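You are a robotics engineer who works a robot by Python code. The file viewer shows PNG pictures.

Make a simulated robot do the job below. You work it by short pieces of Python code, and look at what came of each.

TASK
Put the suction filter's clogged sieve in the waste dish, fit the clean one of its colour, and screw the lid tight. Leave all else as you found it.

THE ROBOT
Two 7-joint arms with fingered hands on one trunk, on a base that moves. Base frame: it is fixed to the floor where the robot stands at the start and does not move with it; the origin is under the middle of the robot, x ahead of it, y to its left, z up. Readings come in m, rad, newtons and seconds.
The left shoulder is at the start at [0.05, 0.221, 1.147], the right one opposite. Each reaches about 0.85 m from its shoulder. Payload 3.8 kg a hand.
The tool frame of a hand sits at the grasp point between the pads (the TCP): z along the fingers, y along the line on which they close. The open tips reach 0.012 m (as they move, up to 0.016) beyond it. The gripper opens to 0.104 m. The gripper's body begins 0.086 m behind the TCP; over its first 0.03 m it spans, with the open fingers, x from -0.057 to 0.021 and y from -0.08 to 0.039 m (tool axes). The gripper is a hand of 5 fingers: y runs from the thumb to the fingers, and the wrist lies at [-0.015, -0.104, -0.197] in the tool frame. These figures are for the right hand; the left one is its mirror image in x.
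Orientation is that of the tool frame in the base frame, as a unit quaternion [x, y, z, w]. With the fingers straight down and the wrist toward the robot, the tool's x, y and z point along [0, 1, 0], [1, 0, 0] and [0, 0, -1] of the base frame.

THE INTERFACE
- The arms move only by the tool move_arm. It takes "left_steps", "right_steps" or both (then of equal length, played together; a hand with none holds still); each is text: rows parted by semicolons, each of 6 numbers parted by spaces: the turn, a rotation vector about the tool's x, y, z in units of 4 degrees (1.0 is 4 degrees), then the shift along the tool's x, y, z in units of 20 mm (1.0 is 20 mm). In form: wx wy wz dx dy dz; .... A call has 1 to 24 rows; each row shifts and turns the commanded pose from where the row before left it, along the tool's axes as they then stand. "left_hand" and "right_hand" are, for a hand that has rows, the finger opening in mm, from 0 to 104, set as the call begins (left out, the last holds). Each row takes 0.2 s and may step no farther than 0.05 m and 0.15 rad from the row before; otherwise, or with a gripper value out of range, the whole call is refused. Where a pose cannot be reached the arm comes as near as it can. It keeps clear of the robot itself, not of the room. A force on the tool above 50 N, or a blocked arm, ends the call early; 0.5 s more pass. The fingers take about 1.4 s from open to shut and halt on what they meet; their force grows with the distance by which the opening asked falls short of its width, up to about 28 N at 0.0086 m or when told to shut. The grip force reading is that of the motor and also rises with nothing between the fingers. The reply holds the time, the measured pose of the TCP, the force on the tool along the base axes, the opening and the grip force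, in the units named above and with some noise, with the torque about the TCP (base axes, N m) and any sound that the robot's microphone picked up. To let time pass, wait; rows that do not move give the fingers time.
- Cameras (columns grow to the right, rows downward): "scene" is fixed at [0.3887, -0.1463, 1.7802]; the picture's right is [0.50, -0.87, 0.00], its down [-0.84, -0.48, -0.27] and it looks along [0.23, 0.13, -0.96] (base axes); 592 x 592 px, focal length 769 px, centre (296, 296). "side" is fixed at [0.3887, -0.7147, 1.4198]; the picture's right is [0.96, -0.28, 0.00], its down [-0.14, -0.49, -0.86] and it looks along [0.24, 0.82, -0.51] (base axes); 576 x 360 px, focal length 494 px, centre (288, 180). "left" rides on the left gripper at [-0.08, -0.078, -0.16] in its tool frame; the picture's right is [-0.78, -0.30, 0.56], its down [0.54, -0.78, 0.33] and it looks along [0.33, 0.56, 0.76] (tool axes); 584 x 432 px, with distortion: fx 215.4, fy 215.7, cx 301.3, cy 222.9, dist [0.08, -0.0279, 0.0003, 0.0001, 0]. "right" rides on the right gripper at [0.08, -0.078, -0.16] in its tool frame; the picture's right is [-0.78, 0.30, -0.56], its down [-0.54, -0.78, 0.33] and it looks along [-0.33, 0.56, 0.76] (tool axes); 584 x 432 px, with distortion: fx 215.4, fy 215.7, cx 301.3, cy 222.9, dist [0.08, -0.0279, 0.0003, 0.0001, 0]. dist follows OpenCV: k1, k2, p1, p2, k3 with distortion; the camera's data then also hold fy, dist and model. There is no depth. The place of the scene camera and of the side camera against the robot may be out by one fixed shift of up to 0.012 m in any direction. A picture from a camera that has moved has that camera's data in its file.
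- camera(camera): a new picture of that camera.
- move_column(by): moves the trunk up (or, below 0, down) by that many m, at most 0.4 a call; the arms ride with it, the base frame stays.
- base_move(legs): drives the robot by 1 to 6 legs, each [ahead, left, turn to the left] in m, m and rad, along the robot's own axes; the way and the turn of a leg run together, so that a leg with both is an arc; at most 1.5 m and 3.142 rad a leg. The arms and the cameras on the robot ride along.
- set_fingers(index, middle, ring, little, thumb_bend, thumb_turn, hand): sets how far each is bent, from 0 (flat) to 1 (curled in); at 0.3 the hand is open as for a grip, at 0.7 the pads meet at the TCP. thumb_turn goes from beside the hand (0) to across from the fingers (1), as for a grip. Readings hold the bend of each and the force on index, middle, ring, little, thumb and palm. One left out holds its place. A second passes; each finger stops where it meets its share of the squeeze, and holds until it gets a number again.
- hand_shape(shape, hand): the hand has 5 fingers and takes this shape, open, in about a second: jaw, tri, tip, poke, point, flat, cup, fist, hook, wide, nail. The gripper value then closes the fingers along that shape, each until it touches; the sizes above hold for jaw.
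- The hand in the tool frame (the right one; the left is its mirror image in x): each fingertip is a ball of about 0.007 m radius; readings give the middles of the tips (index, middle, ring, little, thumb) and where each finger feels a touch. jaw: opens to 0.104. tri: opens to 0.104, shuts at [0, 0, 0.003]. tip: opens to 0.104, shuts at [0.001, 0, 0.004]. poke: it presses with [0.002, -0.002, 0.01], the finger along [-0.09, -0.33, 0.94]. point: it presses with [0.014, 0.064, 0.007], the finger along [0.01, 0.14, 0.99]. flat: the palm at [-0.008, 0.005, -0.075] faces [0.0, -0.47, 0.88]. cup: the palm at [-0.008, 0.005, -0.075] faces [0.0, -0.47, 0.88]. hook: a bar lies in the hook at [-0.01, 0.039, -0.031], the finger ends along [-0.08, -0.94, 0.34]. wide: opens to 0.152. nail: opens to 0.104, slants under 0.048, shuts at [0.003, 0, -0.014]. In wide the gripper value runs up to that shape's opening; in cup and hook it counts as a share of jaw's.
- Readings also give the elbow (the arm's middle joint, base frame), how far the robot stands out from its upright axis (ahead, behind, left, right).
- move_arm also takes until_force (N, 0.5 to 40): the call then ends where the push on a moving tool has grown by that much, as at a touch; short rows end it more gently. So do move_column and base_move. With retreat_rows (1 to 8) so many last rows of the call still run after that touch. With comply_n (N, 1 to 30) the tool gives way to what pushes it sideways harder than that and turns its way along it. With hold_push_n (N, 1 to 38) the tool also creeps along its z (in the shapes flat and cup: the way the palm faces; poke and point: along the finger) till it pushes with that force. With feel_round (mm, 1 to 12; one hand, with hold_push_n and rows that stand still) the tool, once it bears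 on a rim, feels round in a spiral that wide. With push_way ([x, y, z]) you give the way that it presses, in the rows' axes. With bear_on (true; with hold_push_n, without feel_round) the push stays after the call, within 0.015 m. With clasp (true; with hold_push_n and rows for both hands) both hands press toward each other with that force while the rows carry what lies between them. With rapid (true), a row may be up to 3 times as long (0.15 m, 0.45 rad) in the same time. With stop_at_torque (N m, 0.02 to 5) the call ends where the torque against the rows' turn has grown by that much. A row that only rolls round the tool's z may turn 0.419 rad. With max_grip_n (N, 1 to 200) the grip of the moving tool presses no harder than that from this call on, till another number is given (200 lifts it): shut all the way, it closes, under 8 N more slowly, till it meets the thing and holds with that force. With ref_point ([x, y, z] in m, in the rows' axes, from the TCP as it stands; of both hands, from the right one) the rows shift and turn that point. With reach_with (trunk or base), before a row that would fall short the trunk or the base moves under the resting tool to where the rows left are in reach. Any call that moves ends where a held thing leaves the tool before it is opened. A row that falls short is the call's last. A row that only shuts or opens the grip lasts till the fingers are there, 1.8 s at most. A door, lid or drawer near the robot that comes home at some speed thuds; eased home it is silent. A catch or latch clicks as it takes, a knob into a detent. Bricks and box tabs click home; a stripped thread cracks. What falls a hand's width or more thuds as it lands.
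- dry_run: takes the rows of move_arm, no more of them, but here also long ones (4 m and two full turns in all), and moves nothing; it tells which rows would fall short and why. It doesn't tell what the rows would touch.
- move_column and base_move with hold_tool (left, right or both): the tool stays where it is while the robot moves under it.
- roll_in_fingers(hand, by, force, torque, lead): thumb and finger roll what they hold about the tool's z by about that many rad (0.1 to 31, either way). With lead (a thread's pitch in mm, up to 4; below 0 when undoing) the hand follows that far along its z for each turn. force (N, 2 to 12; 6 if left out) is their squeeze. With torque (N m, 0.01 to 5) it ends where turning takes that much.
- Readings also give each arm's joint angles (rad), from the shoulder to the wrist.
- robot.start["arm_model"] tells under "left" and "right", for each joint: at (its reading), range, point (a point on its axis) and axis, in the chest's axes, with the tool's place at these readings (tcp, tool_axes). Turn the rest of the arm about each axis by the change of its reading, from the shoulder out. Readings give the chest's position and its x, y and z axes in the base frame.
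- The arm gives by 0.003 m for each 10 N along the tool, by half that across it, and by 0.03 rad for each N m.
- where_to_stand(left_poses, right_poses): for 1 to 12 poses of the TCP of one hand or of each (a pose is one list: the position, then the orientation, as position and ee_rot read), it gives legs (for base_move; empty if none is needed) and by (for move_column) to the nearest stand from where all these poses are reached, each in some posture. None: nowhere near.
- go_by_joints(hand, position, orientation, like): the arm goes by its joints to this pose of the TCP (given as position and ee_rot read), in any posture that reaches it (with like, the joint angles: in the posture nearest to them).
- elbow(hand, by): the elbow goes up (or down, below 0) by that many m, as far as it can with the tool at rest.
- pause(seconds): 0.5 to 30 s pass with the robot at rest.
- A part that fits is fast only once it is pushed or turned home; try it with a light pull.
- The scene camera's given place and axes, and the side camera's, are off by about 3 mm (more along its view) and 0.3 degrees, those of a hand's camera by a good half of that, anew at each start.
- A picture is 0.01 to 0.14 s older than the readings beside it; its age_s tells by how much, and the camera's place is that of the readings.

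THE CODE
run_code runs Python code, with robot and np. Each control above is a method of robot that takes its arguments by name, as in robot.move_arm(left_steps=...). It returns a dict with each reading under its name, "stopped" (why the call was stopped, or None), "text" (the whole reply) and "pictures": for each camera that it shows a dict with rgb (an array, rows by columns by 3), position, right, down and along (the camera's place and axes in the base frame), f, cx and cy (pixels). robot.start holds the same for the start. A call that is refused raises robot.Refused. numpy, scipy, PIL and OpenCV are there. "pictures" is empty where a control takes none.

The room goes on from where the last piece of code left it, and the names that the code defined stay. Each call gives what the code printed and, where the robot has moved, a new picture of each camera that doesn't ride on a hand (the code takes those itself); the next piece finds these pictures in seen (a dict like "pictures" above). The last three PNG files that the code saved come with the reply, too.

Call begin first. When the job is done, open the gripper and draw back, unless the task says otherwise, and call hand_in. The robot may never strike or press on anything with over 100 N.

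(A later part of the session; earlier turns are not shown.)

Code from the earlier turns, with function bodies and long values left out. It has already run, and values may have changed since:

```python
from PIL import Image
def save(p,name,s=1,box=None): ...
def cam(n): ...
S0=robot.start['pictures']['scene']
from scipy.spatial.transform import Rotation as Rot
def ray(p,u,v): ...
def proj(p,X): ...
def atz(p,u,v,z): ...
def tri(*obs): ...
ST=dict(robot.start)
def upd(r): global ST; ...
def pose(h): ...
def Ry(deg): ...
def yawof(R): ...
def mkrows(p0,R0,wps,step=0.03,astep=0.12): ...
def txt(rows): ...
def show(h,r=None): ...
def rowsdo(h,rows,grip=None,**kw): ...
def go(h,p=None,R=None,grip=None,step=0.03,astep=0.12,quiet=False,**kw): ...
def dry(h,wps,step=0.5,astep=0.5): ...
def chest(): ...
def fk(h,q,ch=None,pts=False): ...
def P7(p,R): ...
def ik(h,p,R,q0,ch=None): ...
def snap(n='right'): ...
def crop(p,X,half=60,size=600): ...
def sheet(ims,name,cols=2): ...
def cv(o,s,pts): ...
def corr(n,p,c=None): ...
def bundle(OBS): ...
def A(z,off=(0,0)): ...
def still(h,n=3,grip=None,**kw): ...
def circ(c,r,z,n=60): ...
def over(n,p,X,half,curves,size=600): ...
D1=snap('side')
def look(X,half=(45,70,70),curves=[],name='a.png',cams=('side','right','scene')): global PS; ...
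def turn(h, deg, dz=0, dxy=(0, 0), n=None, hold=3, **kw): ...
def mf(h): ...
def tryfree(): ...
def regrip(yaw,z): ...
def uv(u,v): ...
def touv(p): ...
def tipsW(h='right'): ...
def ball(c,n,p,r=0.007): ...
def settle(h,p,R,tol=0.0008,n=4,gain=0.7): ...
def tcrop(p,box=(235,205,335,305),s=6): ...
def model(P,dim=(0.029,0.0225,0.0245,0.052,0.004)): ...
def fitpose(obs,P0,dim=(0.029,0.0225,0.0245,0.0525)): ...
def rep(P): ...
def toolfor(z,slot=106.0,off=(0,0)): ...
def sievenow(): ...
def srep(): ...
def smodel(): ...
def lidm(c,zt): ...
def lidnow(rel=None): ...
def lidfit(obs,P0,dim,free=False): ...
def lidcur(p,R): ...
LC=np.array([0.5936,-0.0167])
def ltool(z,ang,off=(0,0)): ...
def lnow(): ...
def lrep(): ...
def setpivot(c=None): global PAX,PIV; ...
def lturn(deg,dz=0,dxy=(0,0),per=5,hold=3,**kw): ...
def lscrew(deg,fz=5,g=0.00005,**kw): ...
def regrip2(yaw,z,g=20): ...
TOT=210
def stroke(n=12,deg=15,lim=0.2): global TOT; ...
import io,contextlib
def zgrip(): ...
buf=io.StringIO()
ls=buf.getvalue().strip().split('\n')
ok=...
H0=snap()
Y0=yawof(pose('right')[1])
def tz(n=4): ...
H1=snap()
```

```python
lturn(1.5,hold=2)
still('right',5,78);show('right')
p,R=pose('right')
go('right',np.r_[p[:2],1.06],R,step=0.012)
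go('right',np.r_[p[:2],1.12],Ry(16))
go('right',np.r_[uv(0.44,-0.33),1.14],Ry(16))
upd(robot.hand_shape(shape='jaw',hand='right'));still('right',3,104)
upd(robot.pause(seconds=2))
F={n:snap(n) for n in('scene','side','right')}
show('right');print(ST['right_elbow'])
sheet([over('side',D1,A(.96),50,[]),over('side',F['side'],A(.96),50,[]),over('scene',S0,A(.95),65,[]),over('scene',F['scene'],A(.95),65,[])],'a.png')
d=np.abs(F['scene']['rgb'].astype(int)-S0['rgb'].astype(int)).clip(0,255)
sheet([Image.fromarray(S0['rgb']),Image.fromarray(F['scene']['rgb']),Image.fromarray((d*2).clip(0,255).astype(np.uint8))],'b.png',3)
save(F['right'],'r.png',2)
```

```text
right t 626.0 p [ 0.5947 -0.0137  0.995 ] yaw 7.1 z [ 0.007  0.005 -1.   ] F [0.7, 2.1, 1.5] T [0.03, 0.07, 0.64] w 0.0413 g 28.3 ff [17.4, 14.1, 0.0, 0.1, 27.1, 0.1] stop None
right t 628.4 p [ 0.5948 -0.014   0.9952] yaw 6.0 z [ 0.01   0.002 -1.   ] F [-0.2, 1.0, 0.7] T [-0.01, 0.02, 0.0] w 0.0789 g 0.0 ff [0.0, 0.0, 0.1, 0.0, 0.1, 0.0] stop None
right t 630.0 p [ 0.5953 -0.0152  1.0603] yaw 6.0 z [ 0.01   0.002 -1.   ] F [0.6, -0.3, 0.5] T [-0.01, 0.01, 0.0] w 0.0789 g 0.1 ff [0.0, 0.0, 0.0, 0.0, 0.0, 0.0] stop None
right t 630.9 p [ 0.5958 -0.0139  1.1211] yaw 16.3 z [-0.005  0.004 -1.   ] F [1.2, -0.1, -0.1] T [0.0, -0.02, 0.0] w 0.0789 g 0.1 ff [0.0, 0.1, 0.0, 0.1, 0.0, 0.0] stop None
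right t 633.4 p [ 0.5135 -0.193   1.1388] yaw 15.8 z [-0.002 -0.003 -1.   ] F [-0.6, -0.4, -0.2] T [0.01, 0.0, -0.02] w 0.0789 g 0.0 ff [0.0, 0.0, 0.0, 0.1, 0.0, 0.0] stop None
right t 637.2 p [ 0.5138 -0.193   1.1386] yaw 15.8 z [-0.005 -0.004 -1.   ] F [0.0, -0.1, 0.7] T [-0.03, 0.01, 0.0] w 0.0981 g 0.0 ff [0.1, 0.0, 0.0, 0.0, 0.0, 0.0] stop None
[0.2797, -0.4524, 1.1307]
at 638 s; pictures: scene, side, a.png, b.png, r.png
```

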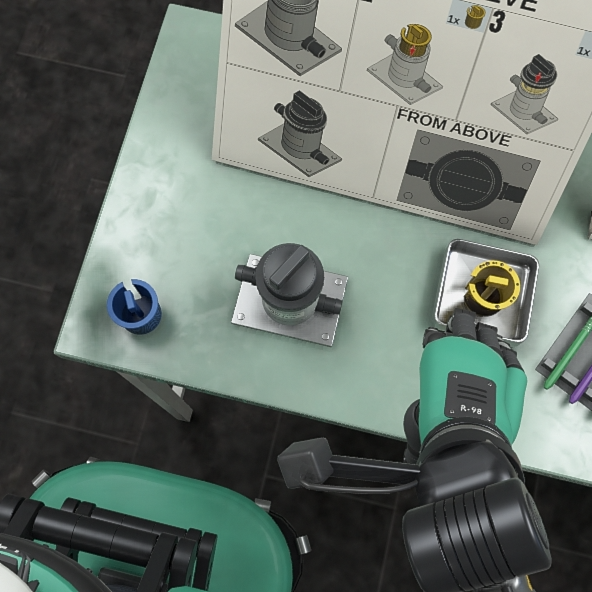

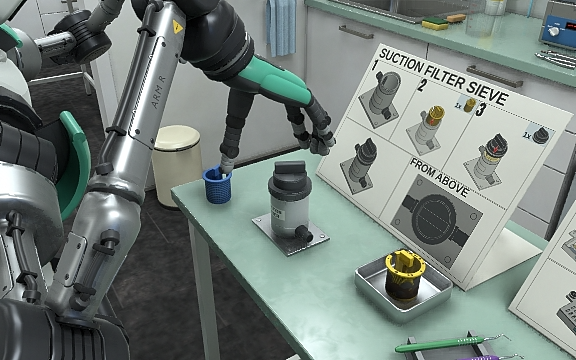

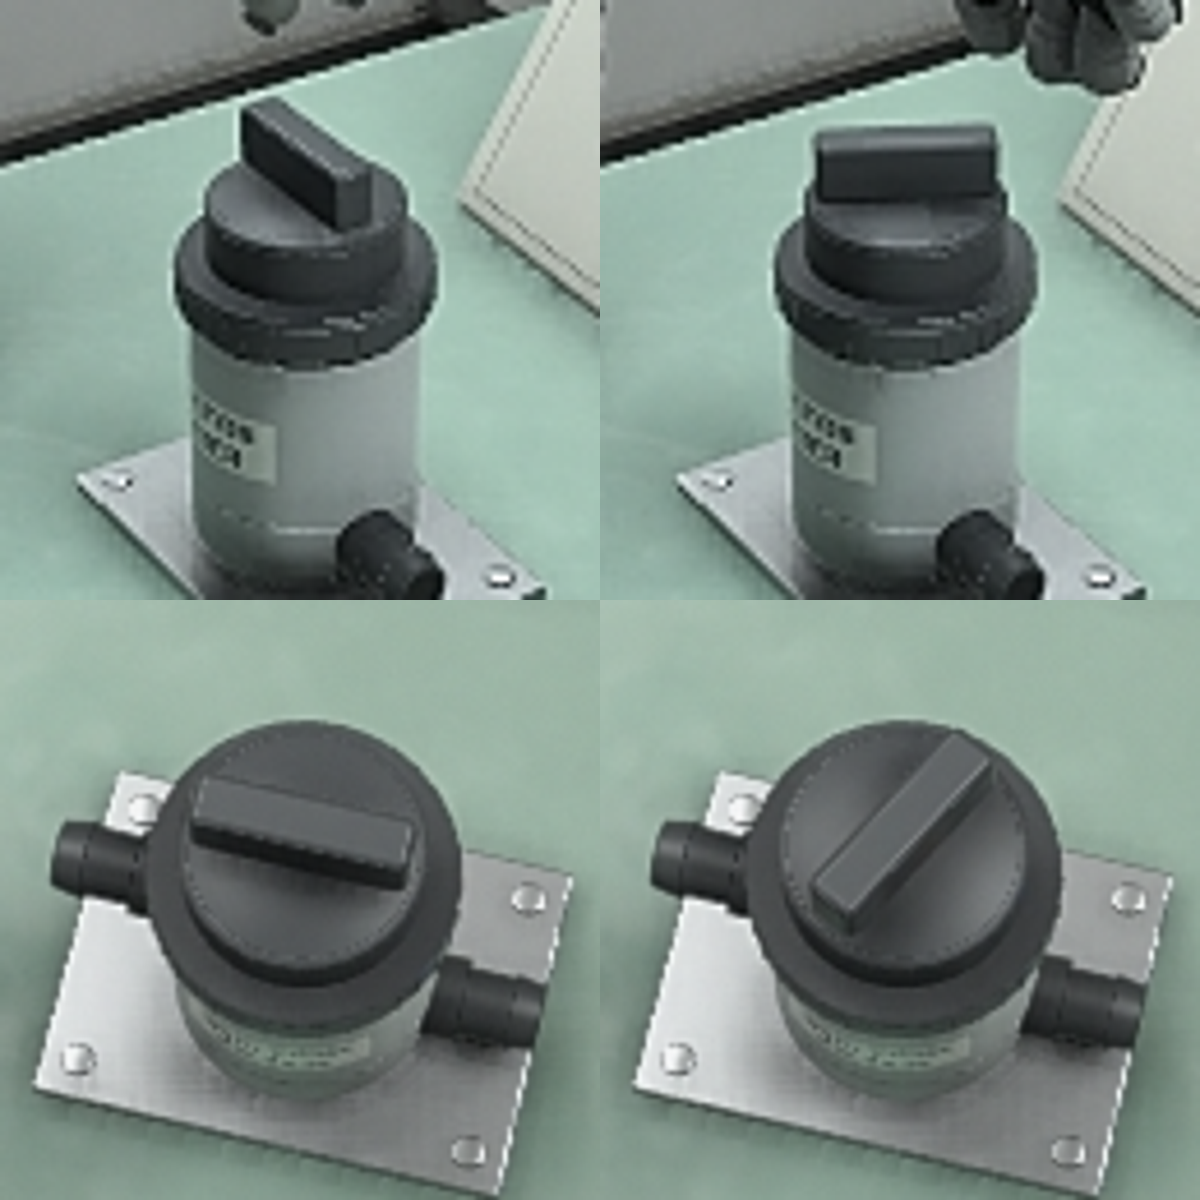

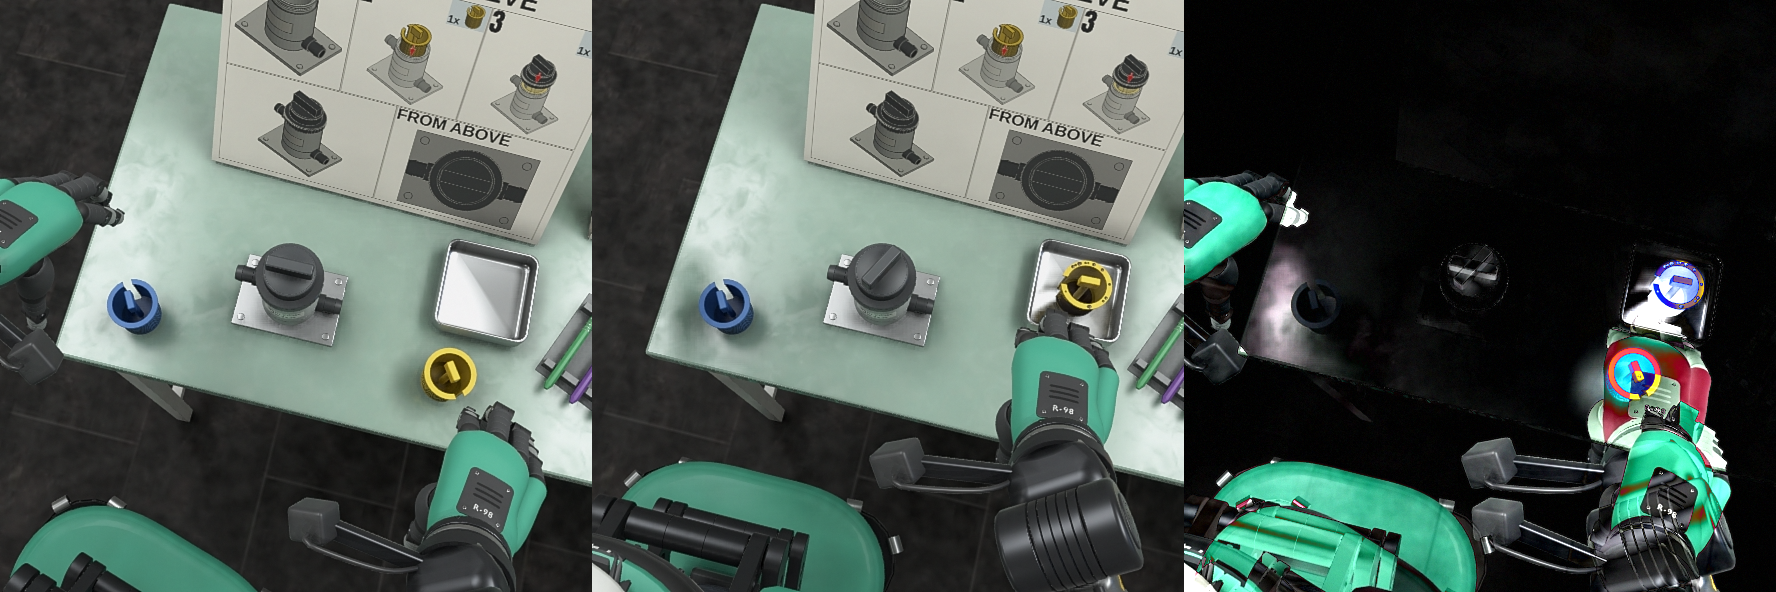

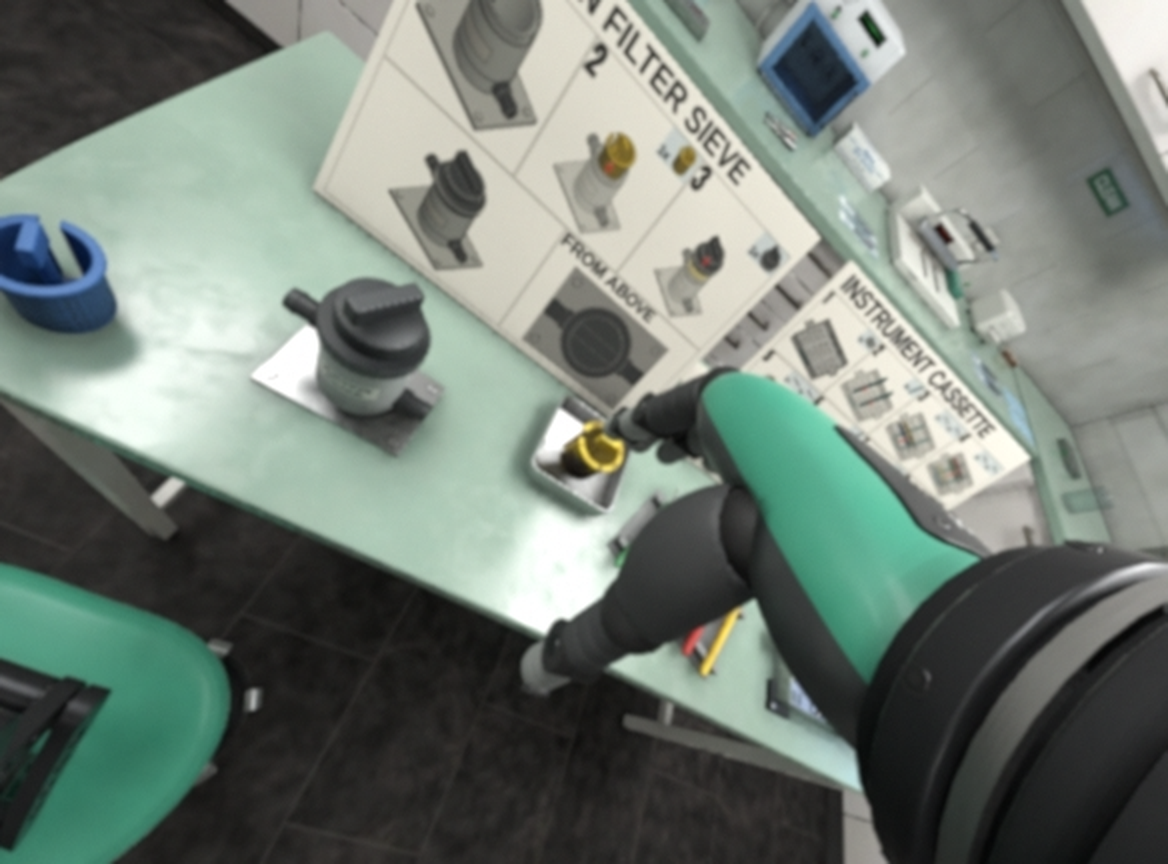

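Request:
hand_in()

```text
Handed in.
```

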